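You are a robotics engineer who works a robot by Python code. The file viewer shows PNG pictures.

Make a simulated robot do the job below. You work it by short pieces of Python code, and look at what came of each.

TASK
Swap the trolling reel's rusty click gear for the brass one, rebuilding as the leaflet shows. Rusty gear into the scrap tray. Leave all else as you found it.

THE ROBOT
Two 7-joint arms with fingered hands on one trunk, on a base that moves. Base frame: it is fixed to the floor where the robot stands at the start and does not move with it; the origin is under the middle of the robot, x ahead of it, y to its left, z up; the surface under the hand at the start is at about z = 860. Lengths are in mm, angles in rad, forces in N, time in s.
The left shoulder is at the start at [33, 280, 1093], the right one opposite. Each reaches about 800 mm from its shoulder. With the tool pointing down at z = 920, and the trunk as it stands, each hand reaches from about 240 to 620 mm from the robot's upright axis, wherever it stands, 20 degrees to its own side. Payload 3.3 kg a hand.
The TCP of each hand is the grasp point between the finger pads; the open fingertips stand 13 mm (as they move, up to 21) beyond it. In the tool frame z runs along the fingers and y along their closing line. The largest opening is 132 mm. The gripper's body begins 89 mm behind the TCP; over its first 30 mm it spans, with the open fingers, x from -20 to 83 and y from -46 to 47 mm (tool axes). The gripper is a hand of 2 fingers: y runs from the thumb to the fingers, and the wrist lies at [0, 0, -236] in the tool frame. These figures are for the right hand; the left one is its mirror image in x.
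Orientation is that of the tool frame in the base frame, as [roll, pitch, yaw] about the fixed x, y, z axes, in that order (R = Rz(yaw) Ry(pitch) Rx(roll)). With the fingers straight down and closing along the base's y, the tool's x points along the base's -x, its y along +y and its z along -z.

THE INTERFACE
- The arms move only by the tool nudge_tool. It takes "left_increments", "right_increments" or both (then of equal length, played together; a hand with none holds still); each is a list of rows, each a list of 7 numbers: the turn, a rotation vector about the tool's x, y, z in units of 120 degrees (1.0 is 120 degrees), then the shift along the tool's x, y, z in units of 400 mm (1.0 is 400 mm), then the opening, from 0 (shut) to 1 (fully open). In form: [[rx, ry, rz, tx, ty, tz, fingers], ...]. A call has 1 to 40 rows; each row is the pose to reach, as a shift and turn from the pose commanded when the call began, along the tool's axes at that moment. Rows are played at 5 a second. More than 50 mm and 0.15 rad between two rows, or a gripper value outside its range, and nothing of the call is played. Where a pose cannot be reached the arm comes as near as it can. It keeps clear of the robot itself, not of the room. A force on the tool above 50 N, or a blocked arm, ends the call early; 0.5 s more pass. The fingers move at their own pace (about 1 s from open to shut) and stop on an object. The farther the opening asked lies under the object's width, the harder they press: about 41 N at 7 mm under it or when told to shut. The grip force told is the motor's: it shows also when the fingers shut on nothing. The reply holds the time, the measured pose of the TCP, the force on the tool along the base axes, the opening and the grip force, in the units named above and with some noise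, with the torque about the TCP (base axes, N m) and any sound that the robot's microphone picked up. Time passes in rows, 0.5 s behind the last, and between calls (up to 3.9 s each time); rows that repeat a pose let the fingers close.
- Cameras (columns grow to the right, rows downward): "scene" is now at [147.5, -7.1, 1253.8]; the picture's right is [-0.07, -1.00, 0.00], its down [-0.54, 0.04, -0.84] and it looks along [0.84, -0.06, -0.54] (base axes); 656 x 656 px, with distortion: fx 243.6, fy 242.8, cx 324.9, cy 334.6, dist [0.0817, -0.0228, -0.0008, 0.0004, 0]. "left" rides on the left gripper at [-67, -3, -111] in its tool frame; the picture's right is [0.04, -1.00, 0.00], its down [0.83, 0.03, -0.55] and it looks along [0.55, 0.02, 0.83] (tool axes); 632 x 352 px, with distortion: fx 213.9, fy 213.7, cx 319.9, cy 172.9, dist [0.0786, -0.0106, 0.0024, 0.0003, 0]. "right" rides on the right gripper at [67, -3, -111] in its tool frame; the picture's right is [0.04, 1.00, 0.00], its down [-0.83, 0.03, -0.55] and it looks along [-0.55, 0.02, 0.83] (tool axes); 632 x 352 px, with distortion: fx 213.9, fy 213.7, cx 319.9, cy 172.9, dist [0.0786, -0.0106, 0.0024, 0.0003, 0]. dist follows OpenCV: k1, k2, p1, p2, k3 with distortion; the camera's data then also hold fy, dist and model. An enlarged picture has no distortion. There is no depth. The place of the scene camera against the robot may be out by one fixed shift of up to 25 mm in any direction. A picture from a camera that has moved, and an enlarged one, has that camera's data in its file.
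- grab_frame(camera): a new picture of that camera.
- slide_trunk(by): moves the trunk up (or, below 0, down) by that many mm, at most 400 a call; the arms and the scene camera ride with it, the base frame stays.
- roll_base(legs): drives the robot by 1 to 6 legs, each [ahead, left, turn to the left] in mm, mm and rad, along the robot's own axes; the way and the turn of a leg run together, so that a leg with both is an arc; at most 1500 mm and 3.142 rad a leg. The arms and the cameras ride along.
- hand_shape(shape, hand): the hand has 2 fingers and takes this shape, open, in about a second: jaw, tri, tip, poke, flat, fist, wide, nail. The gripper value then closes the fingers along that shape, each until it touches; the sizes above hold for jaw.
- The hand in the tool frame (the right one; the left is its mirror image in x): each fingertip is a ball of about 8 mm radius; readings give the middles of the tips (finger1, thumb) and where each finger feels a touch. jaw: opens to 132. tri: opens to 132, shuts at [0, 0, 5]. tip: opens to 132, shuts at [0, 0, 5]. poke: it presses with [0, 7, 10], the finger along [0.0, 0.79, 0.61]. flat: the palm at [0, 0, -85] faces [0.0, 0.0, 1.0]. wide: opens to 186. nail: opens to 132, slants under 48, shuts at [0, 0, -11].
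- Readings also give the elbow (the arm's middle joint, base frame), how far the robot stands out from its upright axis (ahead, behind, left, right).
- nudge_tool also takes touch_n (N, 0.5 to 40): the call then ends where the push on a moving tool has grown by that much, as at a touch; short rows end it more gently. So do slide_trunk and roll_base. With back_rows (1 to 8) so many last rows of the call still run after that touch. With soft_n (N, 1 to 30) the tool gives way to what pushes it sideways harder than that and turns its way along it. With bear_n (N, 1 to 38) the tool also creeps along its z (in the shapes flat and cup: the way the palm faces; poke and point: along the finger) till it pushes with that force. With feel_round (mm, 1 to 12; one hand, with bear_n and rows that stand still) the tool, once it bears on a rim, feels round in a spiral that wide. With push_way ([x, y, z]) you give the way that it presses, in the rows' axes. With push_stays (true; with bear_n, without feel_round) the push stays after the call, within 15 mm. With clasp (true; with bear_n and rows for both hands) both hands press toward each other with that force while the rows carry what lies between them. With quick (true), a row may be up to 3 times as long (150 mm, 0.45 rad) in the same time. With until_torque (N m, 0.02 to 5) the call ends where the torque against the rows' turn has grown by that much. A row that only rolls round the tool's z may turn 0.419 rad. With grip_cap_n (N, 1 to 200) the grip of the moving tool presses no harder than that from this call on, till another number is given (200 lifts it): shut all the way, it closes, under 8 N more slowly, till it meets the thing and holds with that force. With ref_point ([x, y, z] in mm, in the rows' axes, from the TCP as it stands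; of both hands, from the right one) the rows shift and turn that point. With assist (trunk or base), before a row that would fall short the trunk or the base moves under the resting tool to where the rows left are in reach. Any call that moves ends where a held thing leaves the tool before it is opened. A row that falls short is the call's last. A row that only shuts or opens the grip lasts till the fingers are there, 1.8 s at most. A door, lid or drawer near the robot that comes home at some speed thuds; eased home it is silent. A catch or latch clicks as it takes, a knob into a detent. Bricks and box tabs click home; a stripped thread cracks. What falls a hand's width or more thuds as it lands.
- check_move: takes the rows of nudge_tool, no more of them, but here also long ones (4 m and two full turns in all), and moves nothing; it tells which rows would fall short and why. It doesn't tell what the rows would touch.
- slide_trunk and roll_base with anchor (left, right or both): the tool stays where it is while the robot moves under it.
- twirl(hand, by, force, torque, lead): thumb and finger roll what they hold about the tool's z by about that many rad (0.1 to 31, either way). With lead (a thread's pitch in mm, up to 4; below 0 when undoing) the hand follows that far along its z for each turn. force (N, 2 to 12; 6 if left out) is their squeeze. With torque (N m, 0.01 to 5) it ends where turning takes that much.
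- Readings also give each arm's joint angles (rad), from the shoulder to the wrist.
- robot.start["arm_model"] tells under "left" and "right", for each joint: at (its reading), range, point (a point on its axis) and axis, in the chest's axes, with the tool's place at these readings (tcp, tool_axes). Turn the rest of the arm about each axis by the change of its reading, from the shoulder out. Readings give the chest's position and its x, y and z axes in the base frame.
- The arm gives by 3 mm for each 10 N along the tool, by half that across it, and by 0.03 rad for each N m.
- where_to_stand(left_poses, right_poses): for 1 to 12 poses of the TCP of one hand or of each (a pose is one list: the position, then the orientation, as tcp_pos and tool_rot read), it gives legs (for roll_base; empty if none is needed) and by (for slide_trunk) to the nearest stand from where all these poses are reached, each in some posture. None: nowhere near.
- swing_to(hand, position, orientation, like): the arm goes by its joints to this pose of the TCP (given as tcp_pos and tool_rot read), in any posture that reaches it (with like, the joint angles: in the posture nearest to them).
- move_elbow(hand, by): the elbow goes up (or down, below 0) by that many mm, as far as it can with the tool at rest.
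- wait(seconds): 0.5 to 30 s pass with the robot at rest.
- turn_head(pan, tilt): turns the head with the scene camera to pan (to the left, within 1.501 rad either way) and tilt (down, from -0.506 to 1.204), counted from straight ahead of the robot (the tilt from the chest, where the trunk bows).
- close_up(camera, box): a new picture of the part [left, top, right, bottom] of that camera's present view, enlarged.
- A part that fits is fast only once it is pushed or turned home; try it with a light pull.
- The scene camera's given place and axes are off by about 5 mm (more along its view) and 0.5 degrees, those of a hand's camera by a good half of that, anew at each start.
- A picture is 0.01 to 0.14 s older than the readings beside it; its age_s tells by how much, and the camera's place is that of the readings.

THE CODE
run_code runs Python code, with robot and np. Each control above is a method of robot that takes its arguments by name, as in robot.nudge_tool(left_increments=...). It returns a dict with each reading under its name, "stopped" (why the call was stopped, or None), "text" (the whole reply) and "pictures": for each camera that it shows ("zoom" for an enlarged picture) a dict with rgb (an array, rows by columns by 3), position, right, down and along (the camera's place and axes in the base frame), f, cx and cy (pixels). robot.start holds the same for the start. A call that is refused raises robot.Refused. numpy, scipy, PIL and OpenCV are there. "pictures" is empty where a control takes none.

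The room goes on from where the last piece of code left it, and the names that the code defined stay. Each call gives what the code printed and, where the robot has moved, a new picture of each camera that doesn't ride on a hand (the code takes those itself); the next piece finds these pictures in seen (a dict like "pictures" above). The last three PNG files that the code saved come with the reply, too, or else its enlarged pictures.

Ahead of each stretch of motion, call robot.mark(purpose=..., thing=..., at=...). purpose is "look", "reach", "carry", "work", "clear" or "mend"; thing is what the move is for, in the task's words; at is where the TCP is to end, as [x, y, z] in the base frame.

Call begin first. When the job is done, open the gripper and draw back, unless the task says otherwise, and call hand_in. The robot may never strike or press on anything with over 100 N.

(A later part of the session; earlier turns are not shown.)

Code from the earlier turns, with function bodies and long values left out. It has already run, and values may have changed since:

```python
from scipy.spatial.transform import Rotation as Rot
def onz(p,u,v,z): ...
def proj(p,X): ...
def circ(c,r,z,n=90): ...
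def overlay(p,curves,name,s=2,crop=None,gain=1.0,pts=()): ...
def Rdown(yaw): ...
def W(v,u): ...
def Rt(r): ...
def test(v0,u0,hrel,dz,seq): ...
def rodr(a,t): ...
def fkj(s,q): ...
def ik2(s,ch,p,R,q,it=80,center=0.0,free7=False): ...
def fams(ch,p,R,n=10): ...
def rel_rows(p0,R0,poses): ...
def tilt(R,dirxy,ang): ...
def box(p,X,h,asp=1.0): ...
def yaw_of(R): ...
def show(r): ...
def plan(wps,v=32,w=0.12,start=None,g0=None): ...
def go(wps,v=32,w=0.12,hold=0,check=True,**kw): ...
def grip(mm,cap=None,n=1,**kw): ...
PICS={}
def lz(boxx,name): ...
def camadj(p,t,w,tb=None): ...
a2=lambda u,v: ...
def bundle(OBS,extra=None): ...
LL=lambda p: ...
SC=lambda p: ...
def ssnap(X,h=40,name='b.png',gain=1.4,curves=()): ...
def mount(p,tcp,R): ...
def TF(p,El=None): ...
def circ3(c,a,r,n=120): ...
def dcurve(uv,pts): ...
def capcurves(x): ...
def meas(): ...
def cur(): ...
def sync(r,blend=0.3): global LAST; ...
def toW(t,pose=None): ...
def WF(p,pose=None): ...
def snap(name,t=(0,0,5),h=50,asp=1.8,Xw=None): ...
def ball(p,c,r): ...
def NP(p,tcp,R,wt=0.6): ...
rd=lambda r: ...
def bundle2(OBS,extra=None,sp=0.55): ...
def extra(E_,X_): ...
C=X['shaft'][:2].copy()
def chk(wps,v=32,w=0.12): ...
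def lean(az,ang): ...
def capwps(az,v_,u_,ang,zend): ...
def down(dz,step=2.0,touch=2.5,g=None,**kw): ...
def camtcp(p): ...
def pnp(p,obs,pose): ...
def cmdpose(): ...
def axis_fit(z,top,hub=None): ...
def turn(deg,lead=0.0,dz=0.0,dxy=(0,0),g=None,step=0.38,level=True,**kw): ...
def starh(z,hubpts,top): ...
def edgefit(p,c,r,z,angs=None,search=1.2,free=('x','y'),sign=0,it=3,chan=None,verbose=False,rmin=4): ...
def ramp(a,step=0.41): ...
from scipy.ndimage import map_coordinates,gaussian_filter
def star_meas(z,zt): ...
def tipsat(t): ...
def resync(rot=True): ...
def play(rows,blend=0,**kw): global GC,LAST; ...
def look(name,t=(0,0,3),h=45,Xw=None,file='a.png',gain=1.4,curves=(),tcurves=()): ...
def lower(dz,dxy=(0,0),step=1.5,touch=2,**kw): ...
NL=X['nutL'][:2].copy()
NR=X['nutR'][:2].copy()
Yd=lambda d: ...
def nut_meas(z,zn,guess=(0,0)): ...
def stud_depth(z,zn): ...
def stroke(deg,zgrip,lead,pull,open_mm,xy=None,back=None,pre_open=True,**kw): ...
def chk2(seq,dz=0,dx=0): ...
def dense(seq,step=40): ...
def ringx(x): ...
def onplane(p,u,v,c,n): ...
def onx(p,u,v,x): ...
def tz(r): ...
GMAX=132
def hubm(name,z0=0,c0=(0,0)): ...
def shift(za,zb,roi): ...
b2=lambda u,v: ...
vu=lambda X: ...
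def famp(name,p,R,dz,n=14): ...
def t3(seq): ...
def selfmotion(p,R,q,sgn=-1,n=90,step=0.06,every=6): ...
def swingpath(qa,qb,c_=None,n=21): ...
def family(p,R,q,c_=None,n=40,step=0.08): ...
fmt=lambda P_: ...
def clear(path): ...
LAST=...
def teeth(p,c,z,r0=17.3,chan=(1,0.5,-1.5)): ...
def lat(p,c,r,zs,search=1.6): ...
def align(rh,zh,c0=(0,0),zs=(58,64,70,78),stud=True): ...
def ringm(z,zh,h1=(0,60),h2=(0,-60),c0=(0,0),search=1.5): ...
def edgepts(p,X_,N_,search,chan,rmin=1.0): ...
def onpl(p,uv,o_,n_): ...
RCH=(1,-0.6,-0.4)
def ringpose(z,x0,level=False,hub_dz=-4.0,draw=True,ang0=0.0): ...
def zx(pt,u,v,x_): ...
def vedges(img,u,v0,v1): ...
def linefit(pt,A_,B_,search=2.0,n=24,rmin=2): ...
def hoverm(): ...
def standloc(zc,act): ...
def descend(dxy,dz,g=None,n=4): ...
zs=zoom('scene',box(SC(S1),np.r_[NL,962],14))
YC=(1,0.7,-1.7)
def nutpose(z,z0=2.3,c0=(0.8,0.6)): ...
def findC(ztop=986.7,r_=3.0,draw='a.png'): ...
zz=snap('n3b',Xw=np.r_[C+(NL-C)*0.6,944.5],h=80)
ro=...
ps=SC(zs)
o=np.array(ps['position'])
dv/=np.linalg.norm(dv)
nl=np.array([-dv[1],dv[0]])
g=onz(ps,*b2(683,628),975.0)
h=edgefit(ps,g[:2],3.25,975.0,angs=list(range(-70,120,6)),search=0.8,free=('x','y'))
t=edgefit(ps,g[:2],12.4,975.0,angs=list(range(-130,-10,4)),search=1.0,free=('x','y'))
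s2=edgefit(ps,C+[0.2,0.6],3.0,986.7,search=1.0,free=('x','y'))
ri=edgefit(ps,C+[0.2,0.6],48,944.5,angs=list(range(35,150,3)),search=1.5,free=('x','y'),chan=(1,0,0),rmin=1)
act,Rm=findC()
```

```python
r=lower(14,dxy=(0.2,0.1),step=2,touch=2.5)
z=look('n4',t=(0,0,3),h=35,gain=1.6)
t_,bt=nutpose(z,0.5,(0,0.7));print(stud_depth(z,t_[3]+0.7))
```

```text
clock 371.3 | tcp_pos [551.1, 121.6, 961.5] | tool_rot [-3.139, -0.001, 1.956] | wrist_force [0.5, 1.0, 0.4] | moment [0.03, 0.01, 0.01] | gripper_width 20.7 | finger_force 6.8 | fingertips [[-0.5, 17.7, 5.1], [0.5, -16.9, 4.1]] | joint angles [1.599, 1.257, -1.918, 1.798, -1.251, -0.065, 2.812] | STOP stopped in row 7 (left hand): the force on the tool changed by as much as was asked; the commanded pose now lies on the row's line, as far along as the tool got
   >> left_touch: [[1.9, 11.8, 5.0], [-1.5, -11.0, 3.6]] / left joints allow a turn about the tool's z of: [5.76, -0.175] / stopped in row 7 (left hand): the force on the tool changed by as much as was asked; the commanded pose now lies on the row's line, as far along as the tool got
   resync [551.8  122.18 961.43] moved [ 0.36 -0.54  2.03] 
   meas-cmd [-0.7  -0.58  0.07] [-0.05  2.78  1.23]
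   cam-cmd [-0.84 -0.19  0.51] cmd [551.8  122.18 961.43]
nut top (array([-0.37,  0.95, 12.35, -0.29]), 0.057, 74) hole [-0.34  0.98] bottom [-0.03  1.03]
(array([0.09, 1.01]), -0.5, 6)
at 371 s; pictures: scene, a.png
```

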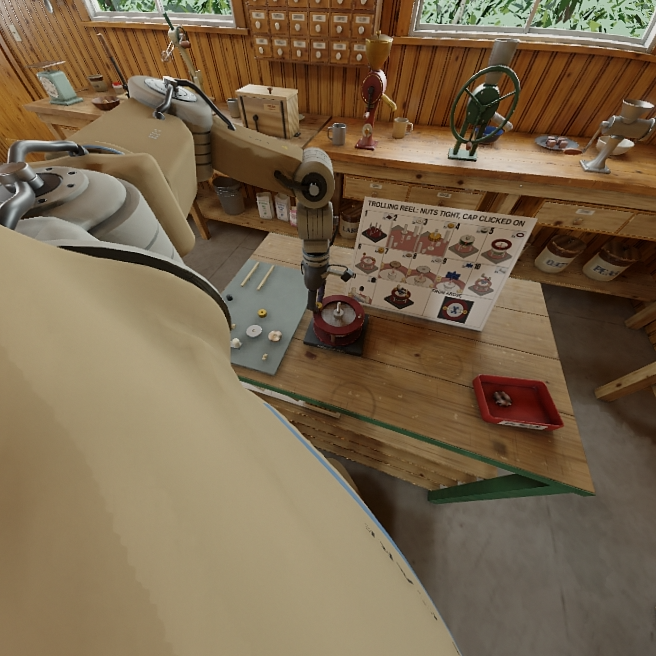

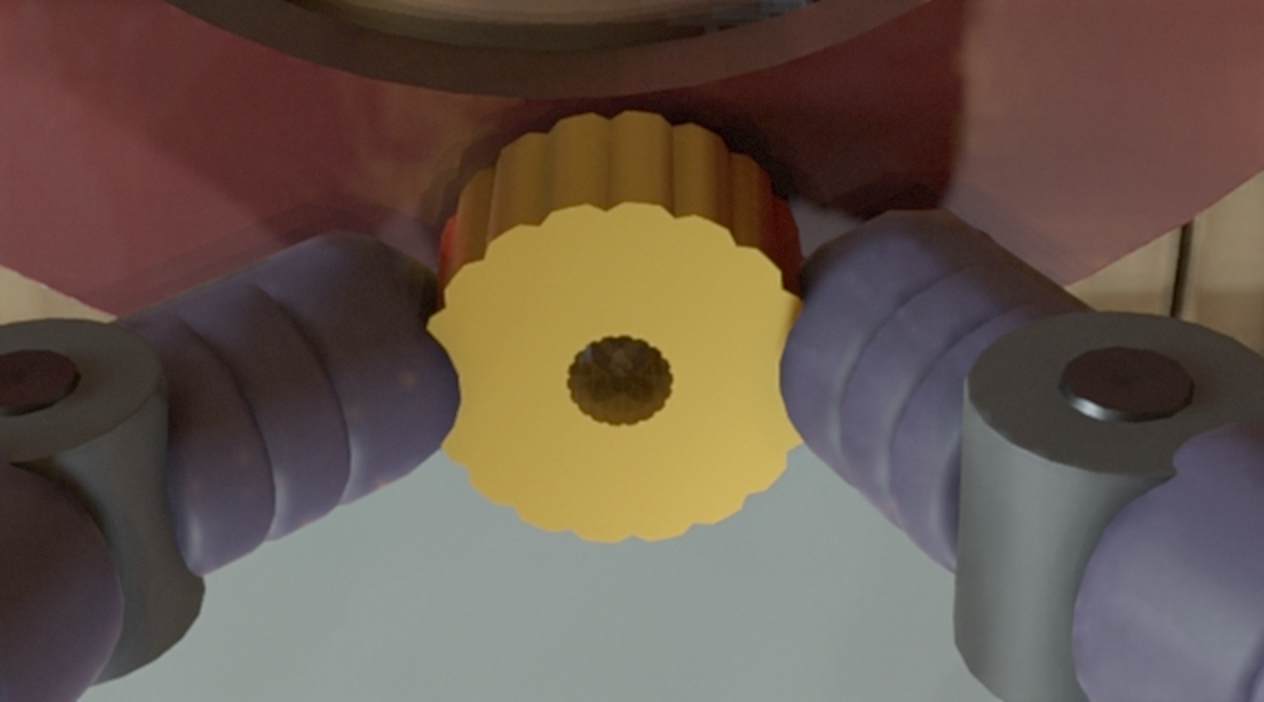

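```python
robot.mark(purpose='work',thing='first brass nut: screw it on',at=[*map(float,NL),959.5])
r=turn(-325,lead=1.0,dz=-0.6,dxy=(-0.6,-0.6),step=0.41,grip_cap_n=8)
def nutz(N_,z0=0.5):
    z=look('nz',t=(0,0,3),h=35,gain=1.6);t_,bt=nutpose(z,z0,(0,0.5))
    print('   nut top z',z['act'][2]-t_[3]-0.7,'stud',stud_depth(z,t_[3]+0.7));return z
z=nutz(NL)
zs=ssnap(np.r_[NL,952],h=14,name='b.png',gain=1.8,curves=[circ(NL+[0.4,0.7],12.4,944.5),circ(NL+[0.4,0.7],12.4,958)])
```

```text
clock 374.8 | tcp_pos [552.0, 121.8, 960.8] | tool_rot [3.141, 0.001, 2.563] | wrist_force [2.2, -0.9, 0.8] | moment [0.02, -0.01, 0.02] | gripper_width 19.9 | finger_force 7.8 | fingertips [[0.5, 17.2, 4.9], [0.1, -17.8, 4.0]] | joint angles [1.787, 1.229, -2.185, 1.815, -1.148, -0.031, -2.833] | STOP None
   >> left_touch: [[0.0, 12.4, 4.3], [0.6, -10.6, 4.0]] / left joints allow a turn about the tool's z of: [0.175, -5.76]
   meas-cmd [0.8  0.22 0.87] [-0.05 -1.16 -2.63]
   cam-cmd [-0.07  1.04  0.24] cmd [551.2  121.58 959.93]
nut top (array([-0.88,  0.45, 12.35, -0.46]), 0.051, 74) hole [-0.89  0.46] bottom [-0.55  0.44]
   nut top z 960.2446387269163 stud (array([-0.47,  0.48]), 5.55, 126)
at 375 s; pictures: scene, a.png, b.png
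```

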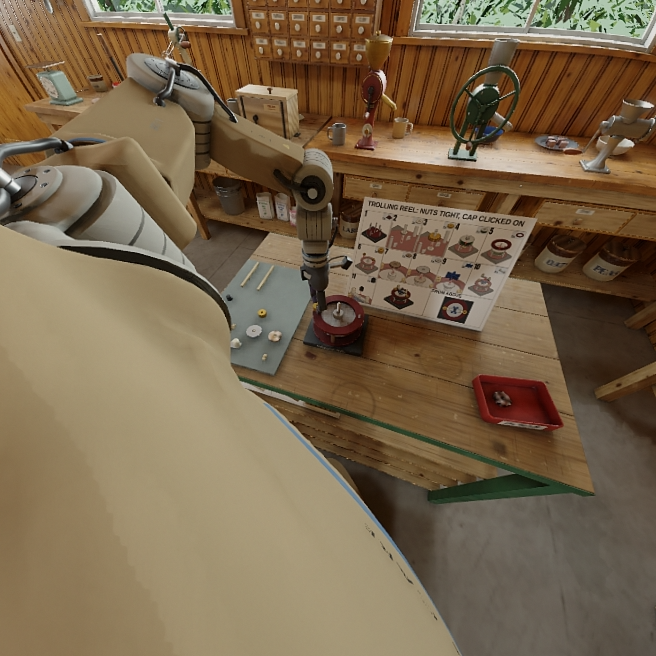

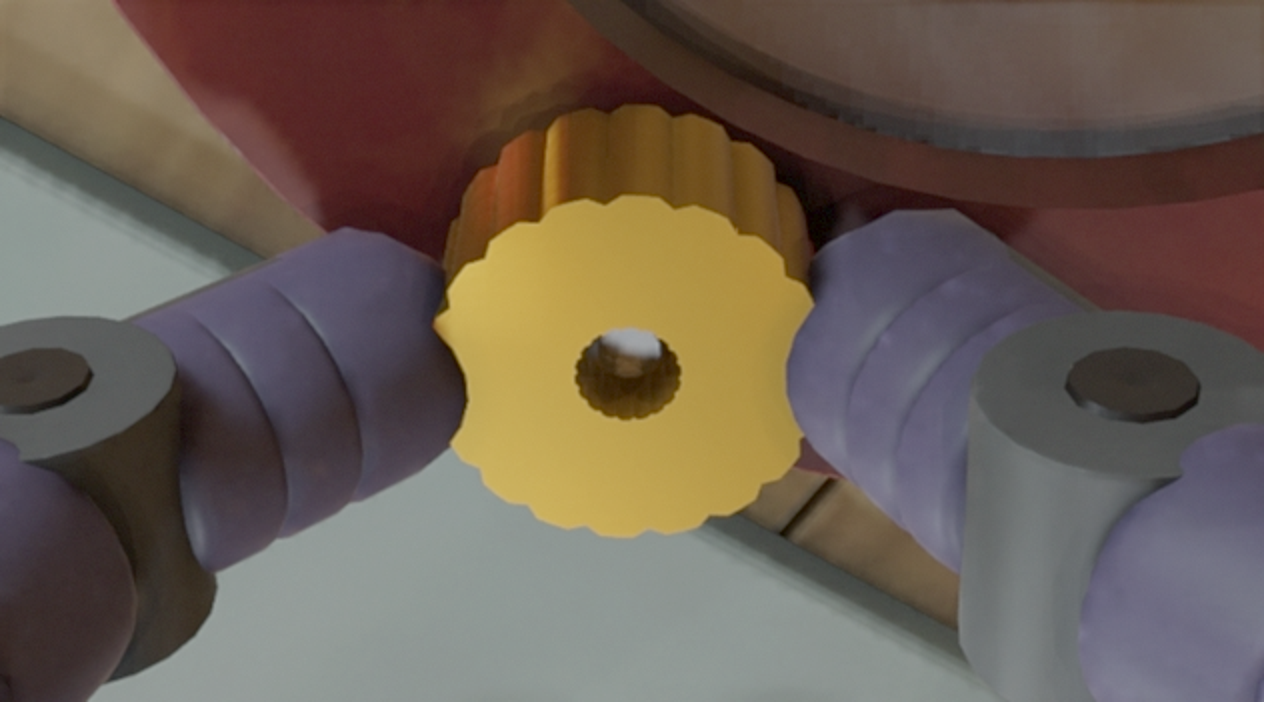

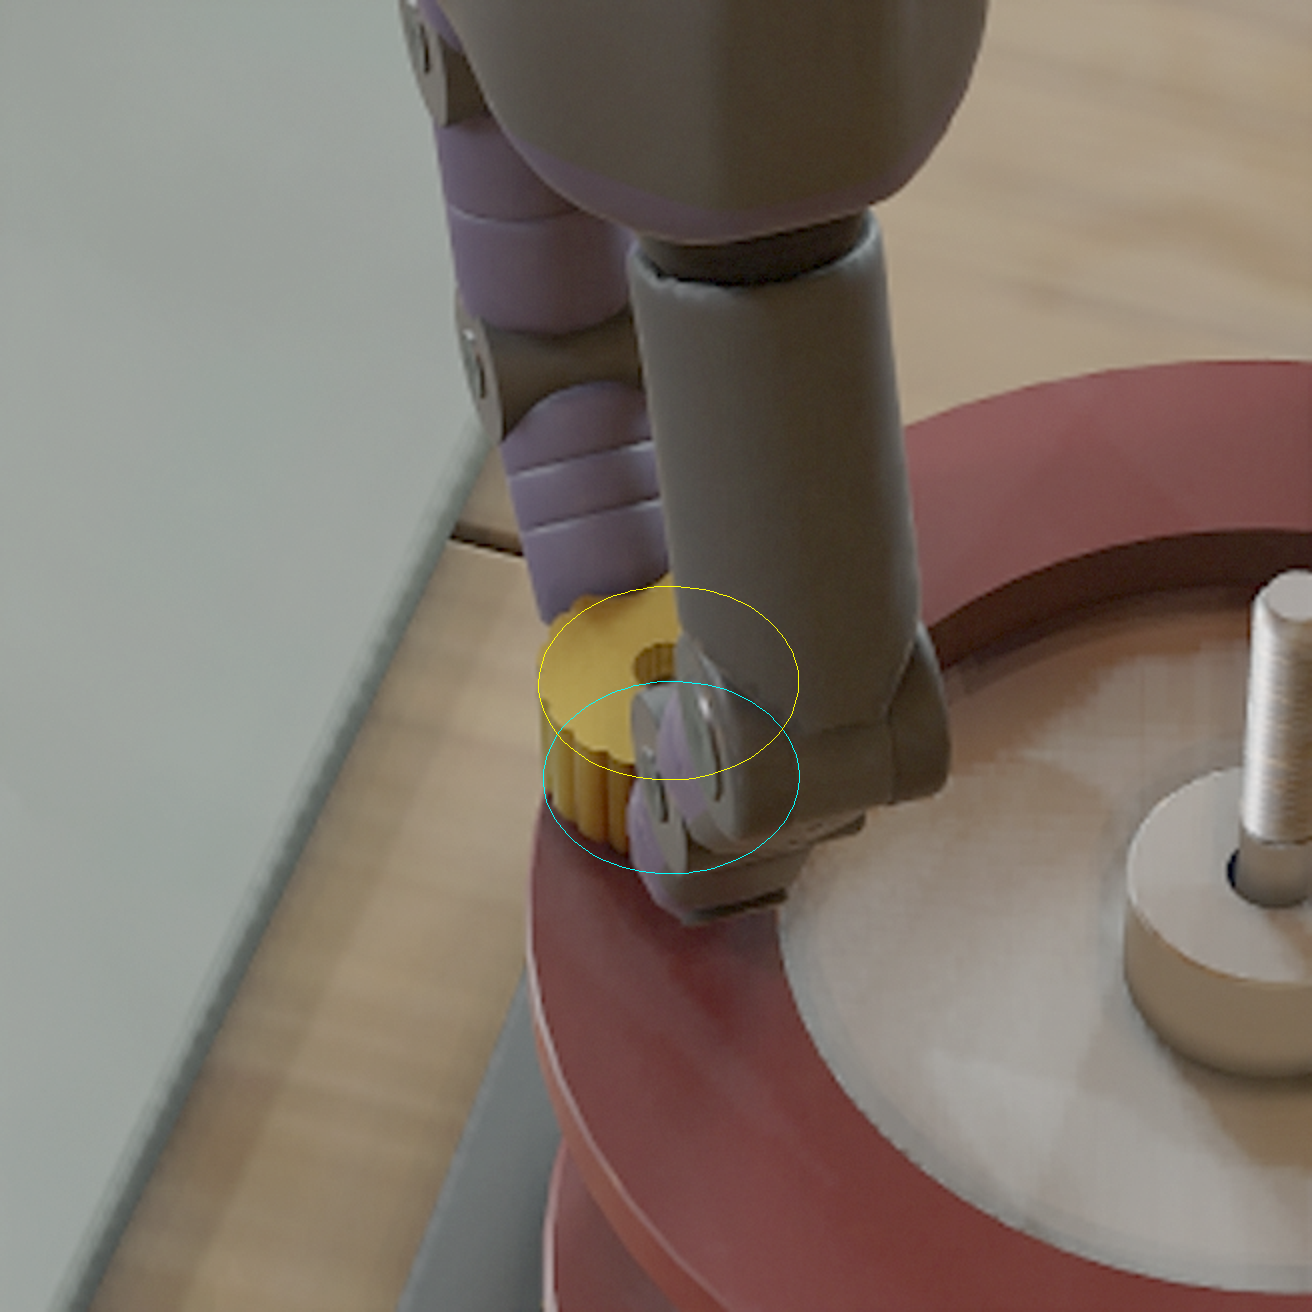

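```python
def regrip(back,zgrip,open_mm,xy=None,cap=None):
    p,R=cur();b=np.radians(back);q=np.array([*(p[:2] if xy is None else xy),zgrip]);Rz=lambda t:Rot.from_euler('z',t).as_matrix();Rl=Rdown(yaw_of(R));g=open_mm/GMAX
    poses=[(p,Rl,g)]+[(p+(q-p)*f_,Rz(b*f_)@Rl,g) for f_ in ramp(b)]+[(q,Rz(b)@Rl,0),(q,Rz(b)@Rl,0)]
    kw={} if cap is None else dict(grip_cap_n=cap)
    return play(rel_rows(p,R,poses),**kw)
r=stroke(-325,960.3,1.0,-0.3,33,xy=(551.0,121.4))
z=nutz(NL)
```

```text
clock 383.6 | tcp_pos [551.5, 121.1, 958.8] | tool_rot [-3.136, 0.0, 2.564] | wrist_force [1.1, -2.1, 0.1] | moment [-0.01, -0.08, 0.01] | gripper_width 18.3 | finger_force 7.7 | fingertips [[0.2, 17.7, 5.0], [-0.4, -17.1, 4.5]] | joint angles [1.738, 1.237, -2.126, 1.805, -1.166, -0.037, -2.845] | STOP None
   >> left_touch: [[-0.1, 11.4, 5.5], [-0.3, -11.7, 4.8]] / left joints allow a turn about the tool's z of: [0.175, -5.76]
   meas-cmd [ 0.5 -0.3 -0.3] [-4.69  3.05 -1.63]
   cam-cmd [ 0.4   0.49 -1.35] cmd [551.  121.4 959.1]
nut top (array([-0.29,  0.83, 12.35, -1.34]), 0.063, 74) hole [-0.3   0.84] bottom [0.04 0.85]
   nut top z 958.9075830297812 stud (array([0.14, 0.86]), 2.7, 132)
at 384 s; pictures: scene, a.png
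```

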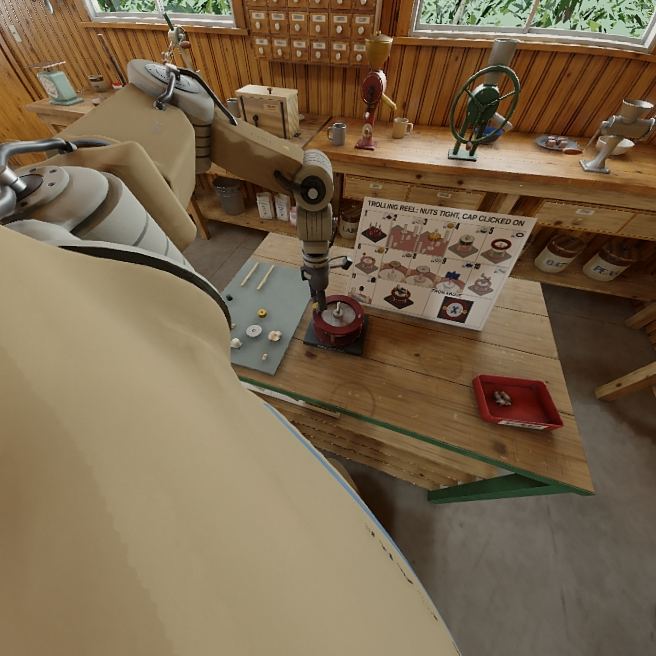

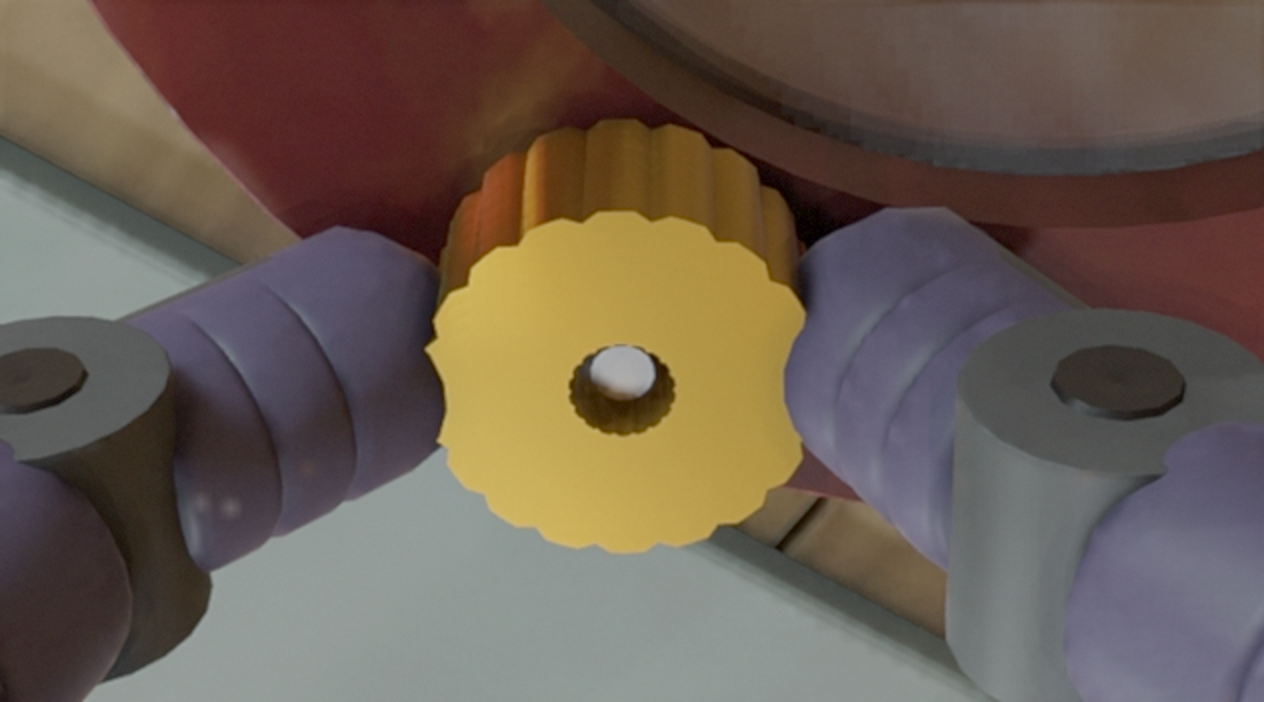

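```python
print([(k,np.round(v['tcp'],0).tolist(),round(np.degrees(yaw_of(v['R'])))) for k,v in PICS.items() if 'tcp' in v and (np.linalg.norm(v['tcp'][:2]-NL)<5 or np.linalg.norm(v['tcp'][:2]-NR)<5)])
def stud_top(z,z0,c0=(0,0.5)):
    pt=TF(z);t=edgefit(pt,c0,12.35,z0,angs=list(range(-55,56,3))+list(range(125,236,3)),search=1.8,free=('x','y','z'),rmin=2)[0]
    h=nut_meas(z,t[3],t[:2]);c=h[0][:2]
    img=gaussian_filter(z['rgb'][...,2].astype(float),0.5);xs=np.linspace(-1.0,3.2,127)
    v=np.mean([map_coordinates(img,proj(pt,np.stack([c[0]+xs,c[1]+dy+0*xs,t[3]+0*xs],1))[:,::-1].T,order=1) for dy in(-.3,0,.3)],0)
    j=len(v)-1-np.argmax(v[::-1]>(v.max()+v[-20:].min())/2)
    tn=(c[0]+67)/(t[3]+111);return round(float(t[3]),2),c,'depth %.2f'%((2.0-xs[j])/tn)
for k,v in PICS.items():
    if 'tcp' in v and (np.linalg.norm(v['tcp'][:2]-NL)<5 or np.linalg.norm(v['tcp'][:2]-NR)<5) and v['tcp'][2]<966:
        try: print(k,stud_top(v,0.0))
        except Exception as e: print(k,'-')
```

```text
[('nL_hover', [551.0, 121.0, 976.0], 155), ('nL_pre', [551.0, 122.0, 959.0], 155), ('nL_1', [551.0, 122.0, 960.0], 100), ('nL_2', [551.0, 122.0, 962.0], 100), ('nL_3', [551.0, 122.0, 964.0], 100), ('nL_4', [551.0, 122.0, 963.0], 100), ('nL_up', [551.0, 122.0, 981.0], 100), ('nR_hover', [601.0, 12.0, 976.0], 138), ('nR_pre', [601.0, 12.0, 959.0], 138), ('nR_1', [601.0, 12.0, 960.0], 83), ('nR_2', [601.0, 12.0, 961.0], 83), ('nR_3', [601.0, 12.0, 962.0], 83), ('nR_up', [601.0, 12.0, 981.0], 83), ('nR_4', [601.0, 12.0, 963.0], 83), ('n3', [551.0, 120.0, 977.0], 112), ('n3a', [551.0, 120.0, 977.0], 112), ('fc', [551.0, 123.0, 973.0], 112), ('n3b', [551.0, 120.0, 977.0], 112), ('n4', [552.0, 122.0, 961.0], 112), ('nz', [551.0, 121.0, 959.0], 147)]
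nL_pre (-0.86, array([-0.99, -0.18]), 'depth 0.95')
nL_1 (-0.06, array([-0.78,  0.7 ]), 'depth 2.07')
nL_2 (0.81, array([0.06, 0.63]), 'depth 4.33')
nL_3 (2.29, array([-0.69,  0.85]), 'depth -2.05')
nL_4 (1.17, array([1.06, 1.3 ]), 'depth -1.98')
nR_pre (0.57, array([-0.61,  0.17]), 'depth 0.95')
nR_1 (0.08, array([-0.83,  0.51]), 'depth 1.90')
nR_2 (-0.01, array([-1.67,  0.73]), 'depth 4.02')
nR_3 (0.24, array([0.19, 0.73]), 'depth -1.99')
nR_4 (-0.38, array([-1.35,  0.82]), 'depth -2.02')
n4 (-0.33, array([-0.36,  0.98]), 'depth -1.99')
nz (-1.4, array([-0.33,  0.83]), 'depth 3.29')
at 384 s; pictures: none, as the robot has not moved
```

```python
r=regrip(325,960.6,33)
r=turn(-325,lead=1.0,dz=-0.2,step=0.41,until_torque=0.08)
z=nutz(NL);print(stud_top(z,0.5))
```

```text
clock 389.2 | tcp_pos [550.8, 121.1, 961.1] | tool_rot [-3.14, -0.001, 1.952] | wrist_force [-0.4, 0.4, 0.8] | moment [0.0, -0.02, -0.02] | gripper_width 20.5 | finger_force 7.9 | fingertips [[0.2, 17.7, 5.0], [0.0, -16.9, 4.2]] | joint angles [1.442, 1.265, -1.726, 1.784, -1.304, -0.098, 2.791] | STOP None
   >> left_mean force: [-0.04, 0.11, -0.39] / left_touch: [[1.0, 13.0, 4.9], [-1.5, -11.2, 4.0]] / left joints allow a turn about the tool's z of: [5.76, -0.175]
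   meas-cmd [-0.2 -0.3  0.5] [ 0.33  1.85 -2.77]
  clock 392.9 | tcp_pos [551.0, 121.8, 959.0] | tool_rot [-3.139, -0.001, 2.563] | wrist_force [2.5, 1.0, 2.3] | moment [0.04, -0.03, 0.02] | gripper_width 18.6 | finger_force 7.6 | fingertips [[0.2, 17.7, 5.0], [0.6, -16.6, 5.7]] | joint angles [1.787, 1.227, -2.178, 1.815, -1.159, -0.026, -2.831] | STOP None
   >> left_touch: [[0.1, 12.1, 5.4], [-0.3, -11.5, 5.6]] / left joints allow a turn about the tool's z of: [0.175, -5.76]
   meas-cmd [ 0.   0.4 -0.5] [-1.63  2.25 -2.63]
   cam-cmd [-0.32 -0.94 -0.36] cmd [551.  121.4 959.5]
nut top (array([-0.5 ,  1.16, 12.35, -0.17]), 0.062, 74) hole [-0.5   1.16] bottom [-0.23  1.16]
   nut top z 958.543069300539 stud (array([-0.07,  1.19]), 1.1, 141)
(-0.25, array([-0.54,  1.16]), 'depth 1.33')
at 393 s; pictures: scene, a.png
```

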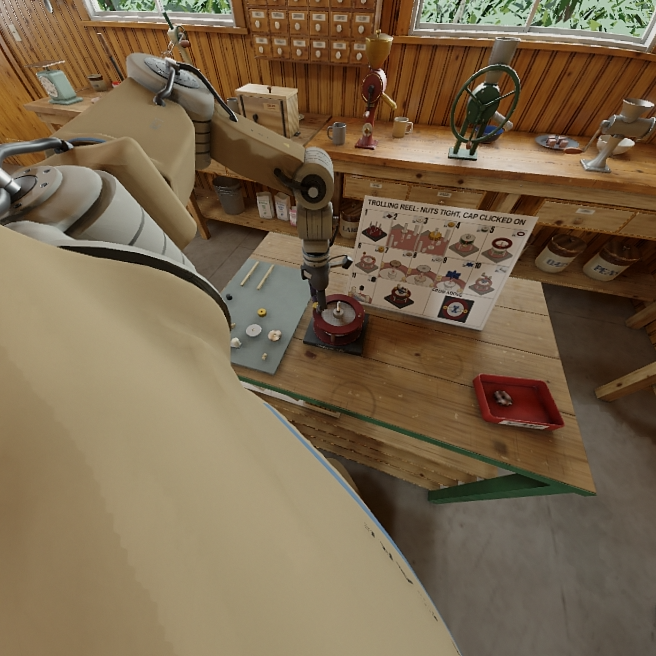

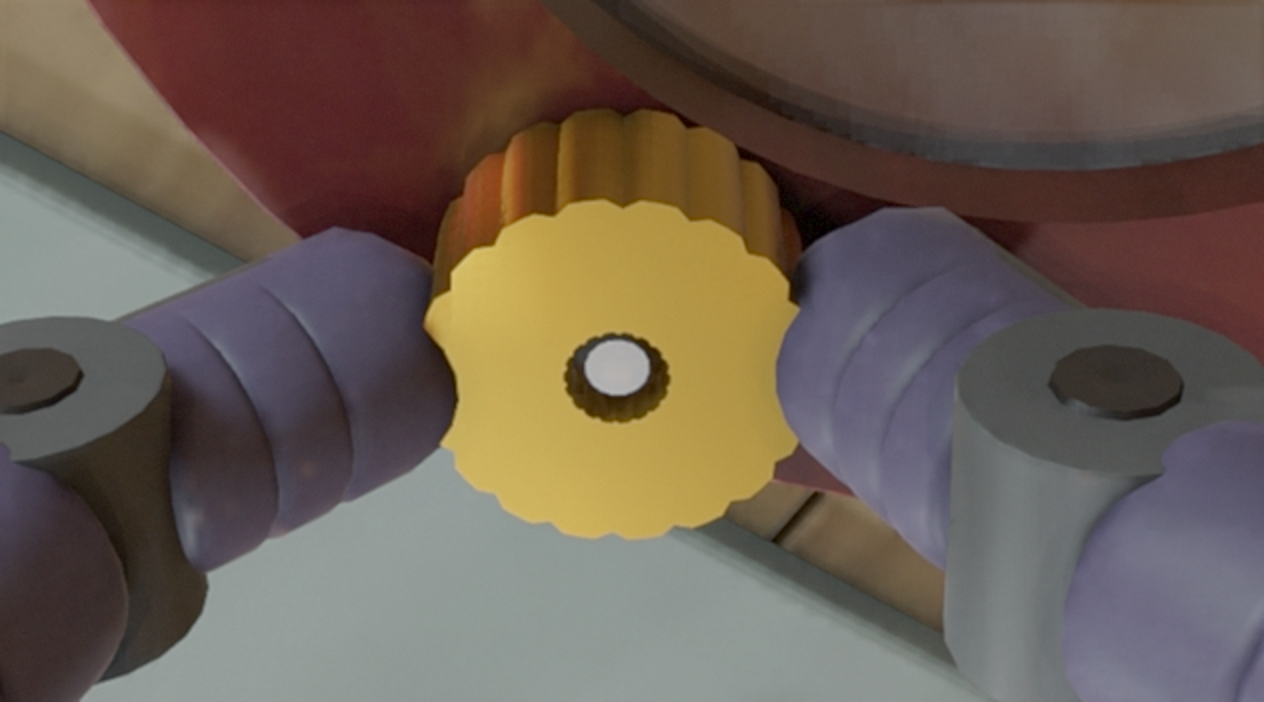

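```python
r=regrip(235,960.3,33,cap=15)
z=snap('nA',t=(0,0,3),h=35)
y0=np.degrees(LAST['left_tool_rot'][2])
r=turn(-200,lead=1.0,dz=0,step=0.2,until_torque=0.10)
print('turned',(y0-np.degrees(LAST['left_tool_rot'][2]))%360);print(r['text'][-600:])
z=nutz(NL);print(stud_top(z,1.5))
```

```text
clock 397.9 | tcp_pos [548.9, 122.0, 960.0] | tool_rot [3.141, 0.004, 0.383] | wrist_force [0.6, 0.0, 0.6] | moment [-0.03, 0.02, -0.04] | gripper_width 20.3 | finger_force 14.9 | fingertips [[0.2, 17.7, 5.0], [-0.6, -16.4, 4.1]] | joint angles [1.532, 1.262, -1.85, 1.792, -1.262, -0.082, 1.23] | STOP None
   >> left_mean force: [-0.26, -0.52, -0.02] / left_touch: [[1.6, 13.2, 5.4], [-1.2, -11.2, 3.5]] / left joints allow a turn about the tool's z of: [4.189, -1.745]
   meas-cmd [-2.1  0.6 -0.3] [-2.05  3.49 -0.97]
  clock 402.3 | tcp_pos [551.3, 120.5, 958.7] | tool_rot [3.141, 0.002, -3.026] | wrist_force [0.4, 0.0, 1.0] | moment [0.02, -0.02, 0.1] | gripper_width 20.0 | finger_force 15.0 | fingertips [[-0.2, 17.6, 5.6], [-0.6, -16.4, 4.1]] | joint angles [1.691, 1.234, -2.08, 1.799, -1.171, -0.056, -2.152] | STOP stopped in row 19 (left hand): the torque grew by the amount asked; the commanded pose is now the measured one
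   >> left_touch: [[-0.4, 11.8, 5.4], [-0.2, -11.4, 5.5]] / left joints allow a turn about the tool's z of: [0.873, -5.236] / stopped in row 19 (left hand): the torque grew by the amount asked; the commanded pose is now the measured one
   resync [551.31 120.18 959.01] moved [ 0.31 -1.22 -0.73] [ 3.19 -5.33 79.8 ]
   meas-cmd [-0.01  0.32 -0.31] [-2.58  3.28  0.89]
turned 195.32131236009764
4.8], [0.3, -74.0, 5.0]]
right_joint angles: [2.405, 0.143, -1.962, 1.463, -1.45, 0.838, 1.203]
right_elbow: [222.8, -580.2, 1556.5]
left joints allow a turn about the tool's z of: [0.873, -5.236]
trunk travel left (down, up): [-626.0, 135.0]
robot x, y, heading: [102.1, -226.8, -0.332]
stands out: [432.0, 310.0, 617.0, 361.0]
chest position: [109.0, -225.5, 1345.6]
chest axes: [[0.9467, -0.3222, -0.0061], [0.3222, 0.9467, -0.0016], [0.0063, -0.0004, 1.0]]
head pan, tilt: [1.0, 0.949]
stopped in row 19 (left hand): the torque grew by the amount asked; the commanded pose is now the measured one
   cam-cmd [-0.57  0.69  0.8 ] cmd [551.31 120.18 959.01]
nut top (array([-0.66,  0.66, 12.35,  0.32]), 0.09, 72) hole [-0.65  0.68] bottom [-0.26  0.7 ]
   nut top z 958.24017845709 stud (array([-0.22,  0.71]), 0.6, 94)
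(0.26, array([-0.68,  0.68]), 'depth 0.89')
at 402 s; pictures: scene, a.png
```

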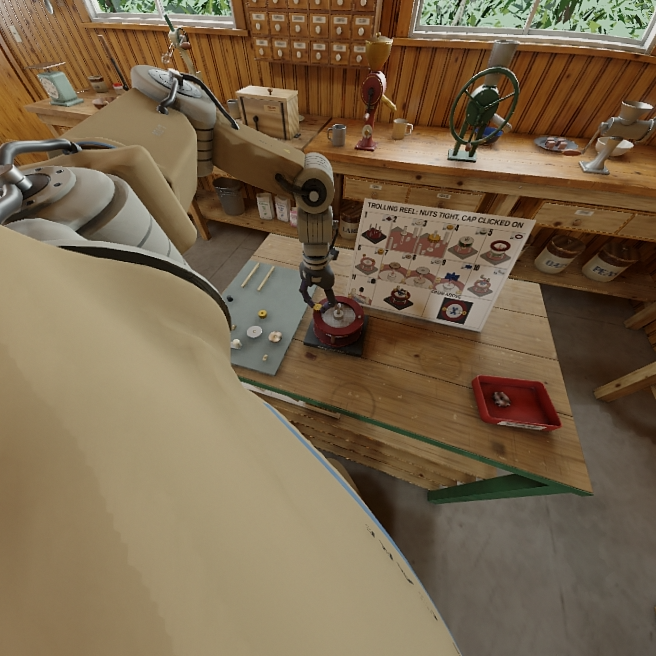

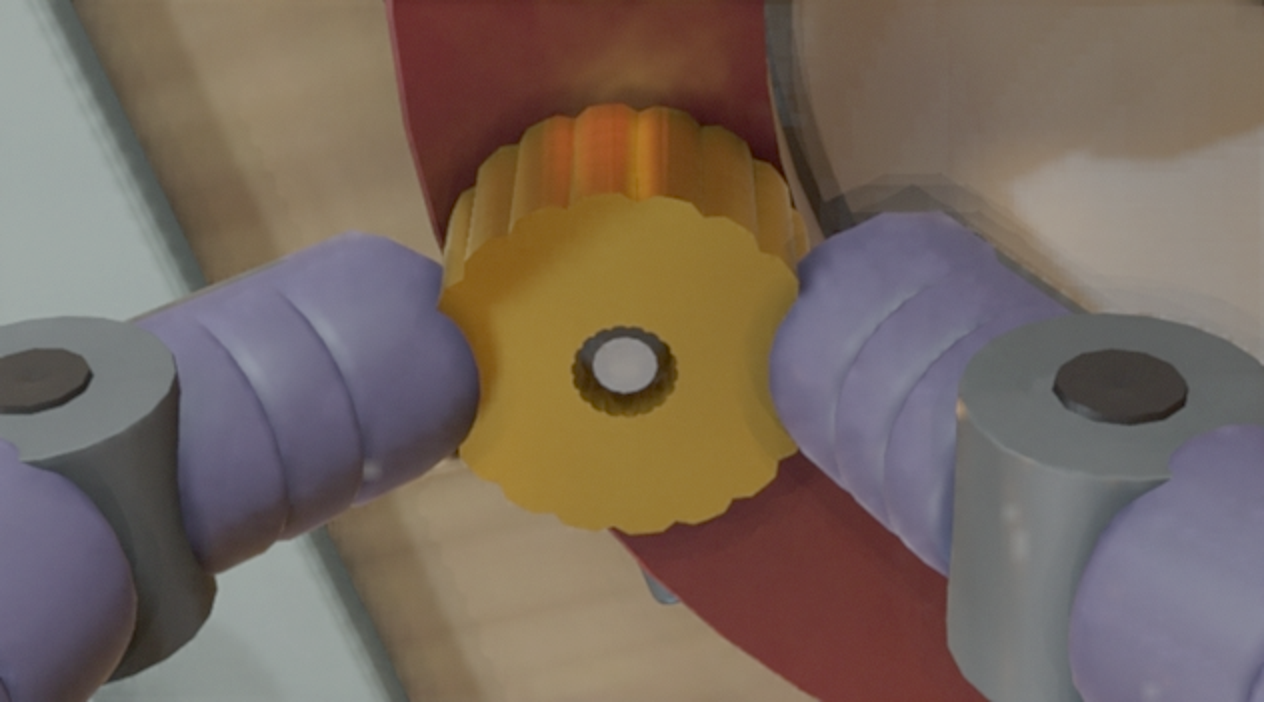

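```python
def knurl(z,z0=0.3,c0=(-0.5,0.7),N=None):
    pt=TF(z);an=np.r_[-52:53:1,128:233:1].astype(float)
    t=edgefit(pt,c0,12.35,z0,angs=an[::3],search=1.5,free=('x','y','z'),rmin=1.5)[0]
    a=np.radians(an);N_=np.c_[np.cos(a),np.sin(a),0*a];c=np.r_[t[:2],t[3]]
    uv=edgepts(pt,c+12.35*N_,N_,0.7,None,1.0);P_=np.array([onz(pt,u,v,t[3])[:2] for u,v in uv])-c[:2]
    rr=np.linalg.norm(P_,axis=1)-12.35;aa=np.arctan2(P_[:,1],P_[:,0])
    if N is None: print([(n,round(abs(((rr-rr.mean())*np.exp(1j*n*aa)).mean()),3)) for n in range(18,27)]);return
    s=((rr-rr.mean())*np.exp(1j*N*aa)).mean();return round(float(np.degrees(np.angle(s))/N%(360/N)),1),round(float(abs(s)),3)
knurl(z);knurl(PICS['n1'])
```

```text
[(18, np.float64(0.109)), (19, np.float64(0.01)), (20, np.float64(0.053)), (21, np.float64(0.006)), (22, np.float64(0.026)), (23, np.float64(0.006)), (24, np.float64(0.023)), (25, np.float64(0.007)), (26, np.float64(0.012))]
[(18, np.float64(0.122)), (19, np.float64(0.001)), (20, np.float64(0.067)), (21, np.float64(0.001)), (22, np.float64(0.017)), (23, np.float64(0.001)), (24, np.float64(0.019)), (25, np.float64(0.001)), (26, np.float64(0.017))]
at 402 s; pictures: none, as the robot has not moved
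```

```python
print(knurl(PICS['nA'],0.8,N=18),knurl(z,N=18))
def snug(deg,cap,tq,step=0.06,z0=0.3):
    y0=np.degrees(LAST['left_tool_rot'][2])
    p,R=cur();a=np.radians(deg);n=max(2,int(np.ceil(abs(a)/step)))
    poses=[(p,Rot.from_euler('z',a*(i+1)/n).as_matrix()@R,0) for i in range(n)]
    r=play(rel_rows(p,R,poses),grip_cap_n=cap,until_torque=tq)
    z=snap('sn',t=(0,0,3),h=35);overlay(TF(z),[],'a.png',gain=1.6)
    print('turned %.1f'%((y0-np.degrees(r['left_tool_rot'][2])+180)%360-180),'Mz',r['left_moment'][2],'knurl',knurl(z,z0,N=18),[l for l in r['text'].split('\n') if 'sound' in l.lower() or 'crack' in l or 'click' in l]);return r
r=snug(-12,22,0.2)
```

```text
(7.7, 0.12) (16.0, 0.109)
  clock 403.5 | tcp_pos [551.3, 120.2, 958.5] | tool_rot [3.136, 0.005, 3.056] | wrist_force [-2.1, 0.4, 1.9] | moment [0.02, 0.02, 0.17] | gripper_width 19.6 | finger_force 22.0 | fingertips [[-0.2, 17.6, 5.6], [-0.3, -16.3, 4.0]] | joint angles [1.695, 1.23, -2.086, 1.801, -1.169, -0.059, -2.351] | STOP None
   >> left_touch: [[0.3, 11.7, 5.1], [-0.3, -11.3, 3.5]] / left joints allow a turn about the tool's z of: [0.698, -5.411]
   meas-cmd [-0.01  0.02 -0.51] [2.85 0.3  9.16]
turned 11.5 Mz 0.17 knurl (13.4, 0.12) []
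at 404 s; pictures: scene, a.png
```

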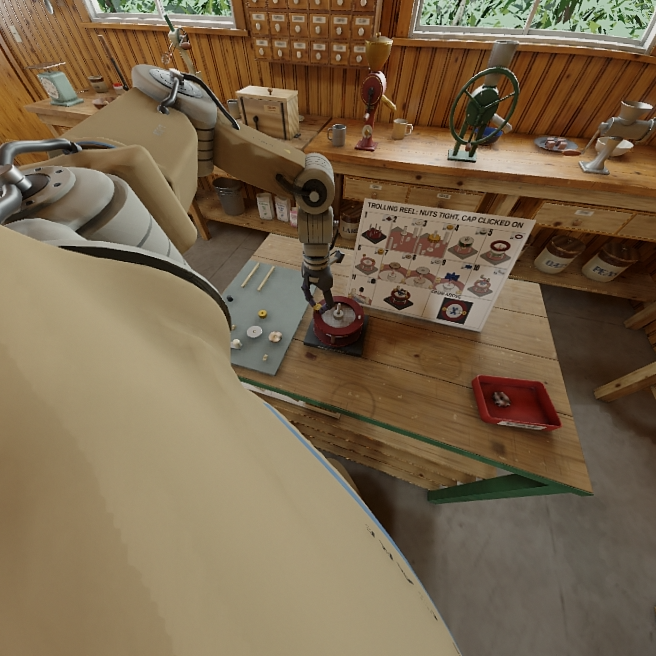

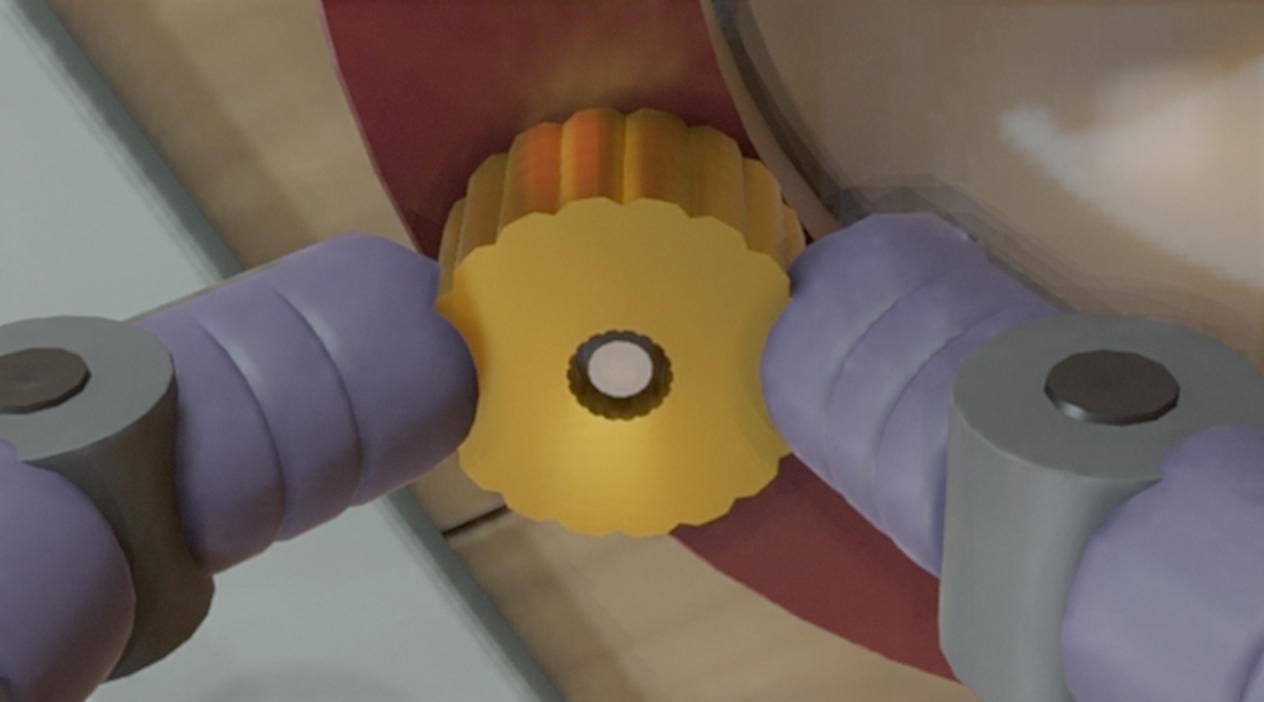

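```python
r=snug(-14,24,0.15)
```

```text
clock 404.8 | tcp_pos [551.4, 120.4, 958.7] | tool_rot [3.139, 0.004, 2.811] | wrist_force [-3.4, -1.7, 0.9] | moment [0.04, 0.0, 0.22] | gripper_width 19.8 | finger_force 23.8 | fingertips [[-0.2, 17.6, 5.6], [-0.3, -16.3, 4.0]] | joint angles [1.7, 1.232, -2.093, 1.801, -1.166, -0.058, -2.595] | STOP None
   >> left_touch: [[0.1, 12.6, 5.2], [0.9, -11.2, 4.1]] / left joints allow a turn about the tool's z of: [0.349, -5.585]
   meas-cmd [ 0.09  0.22 -0.31] [0.34 1.53 8.49]
turned 14.0 Mz 0.22 knurl (11.9, 0.12) []
at 405 s; pictures: scene, a.png
```

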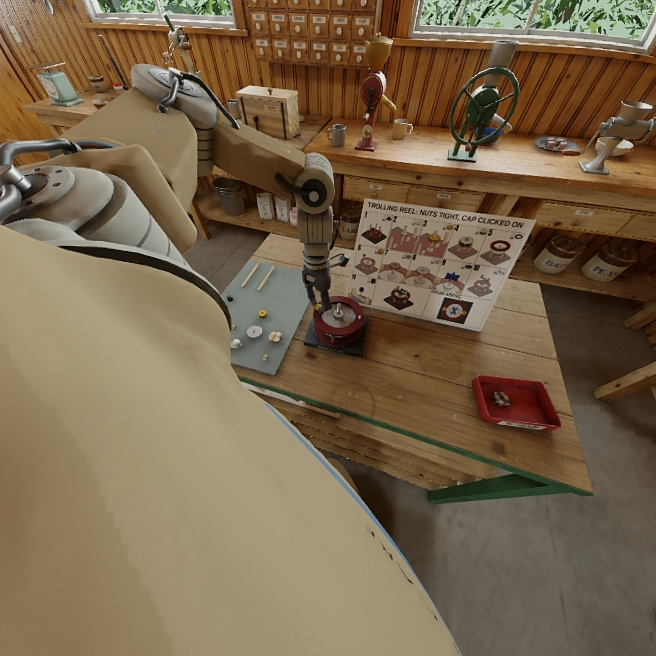

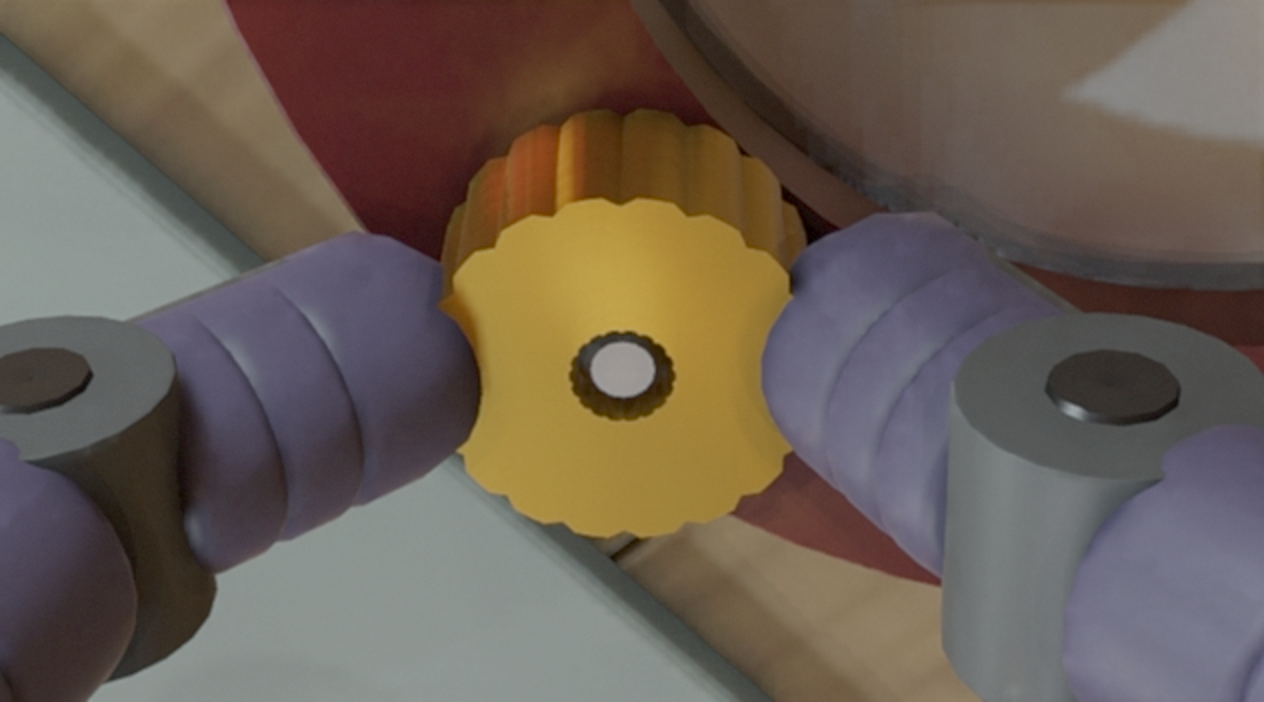

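```python
r=snug(-16,24,0.15)
def stud_par(z,z0=0.2,c0=(-0.5,0.7)):
    pt=TF(z);t=edgefit(pt,c0,12.35,z0,angs=list(range(-55,56,3))+list(range(125,236,3)),search=1.8,free=('x','y','z'),rmin=2)[0]
    h=edgefit(pt,t[:2],3.2,t[3],search=0.6,free=('x','y','r'),chan=YC,sign=1,rmin=1)[0]
    s=edgefit(pt,h[:2]+[-0.5,0],2.0,t[3],search=0.7,free=('x','y','r'),chan=(0,0,1),sign=-1,rmin=2)
    return 'depth %.2f'%((h[0]-s[0][0])/((h[0]+67)/(t[3]+111))),round(s[0][2],2),s[1]
for k in ('nL_pre','nR_pre','nL_1','nR_1','nA','nz','sn'): print(k,stud_par(PICS[k]))
for k in ('nL_pre','nR_pre','sn'):
    v=PICS[k];print(k,knurl(v,0,N=18),'world phase',(np.degrees(yaw_of(v['R']))-knurl(v,0,N=18)[0])%20)
```

```text
clock 406.0 | tcp_pos [551.3, 120.3, 958.4] | tool_rot [3.14, 0.003, 2.532] | wrist_force [-1.5, 1.1, 1.3] | moment [0.04, -0.02, 0.27] | gripper_width 19.7 | finger_force 23.9 | fingertips [[-0.2, 17.6, 5.6], [-0.3, -16.3, 4.0]] | joint angles [1.703, 1.232, -2.1, 1.801, -1.162, -0.052, -2.876] | STOP None
   >> left_touch: [[-0.7, 12.7, 6.0], [1.4, -11.7, 3.5]] / left joints allow a turn about the tool's z of: [0.175, -5.934]
   meas-cmd [-0.01  0.12 -0.61] [0.5  2.77 8.74]
turned 16.0 Mz 0.27 knurl (9.3, 0.122) []
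nL_pre ('depth 0.92', np.float64(1.99), 0.016)
nR_pre ('depth 0.94', np.float64(2.01), 0.002)
nL_1 ('depth 1.78', np.float64(1.97), 0.017)
nR_1 ('depth 1.76', np.float64(1.96), 0.016)
nA ('depth 1.35', np.float64(1.97), 0.017)
nz ('depth 0.79', np.float64(1.99), 0.002)
sn ('depth 0.79', np.float64(2.0), 0.001)
nL_pre (10.6, 0.118) world phase 4.400000000000034
nR_pre (13.3, 0.12) world phase 4.700000000000003
sn (9.3, 0.123) world phase 15.271771949341655
at 406 s; pictures: scene, a.png
```

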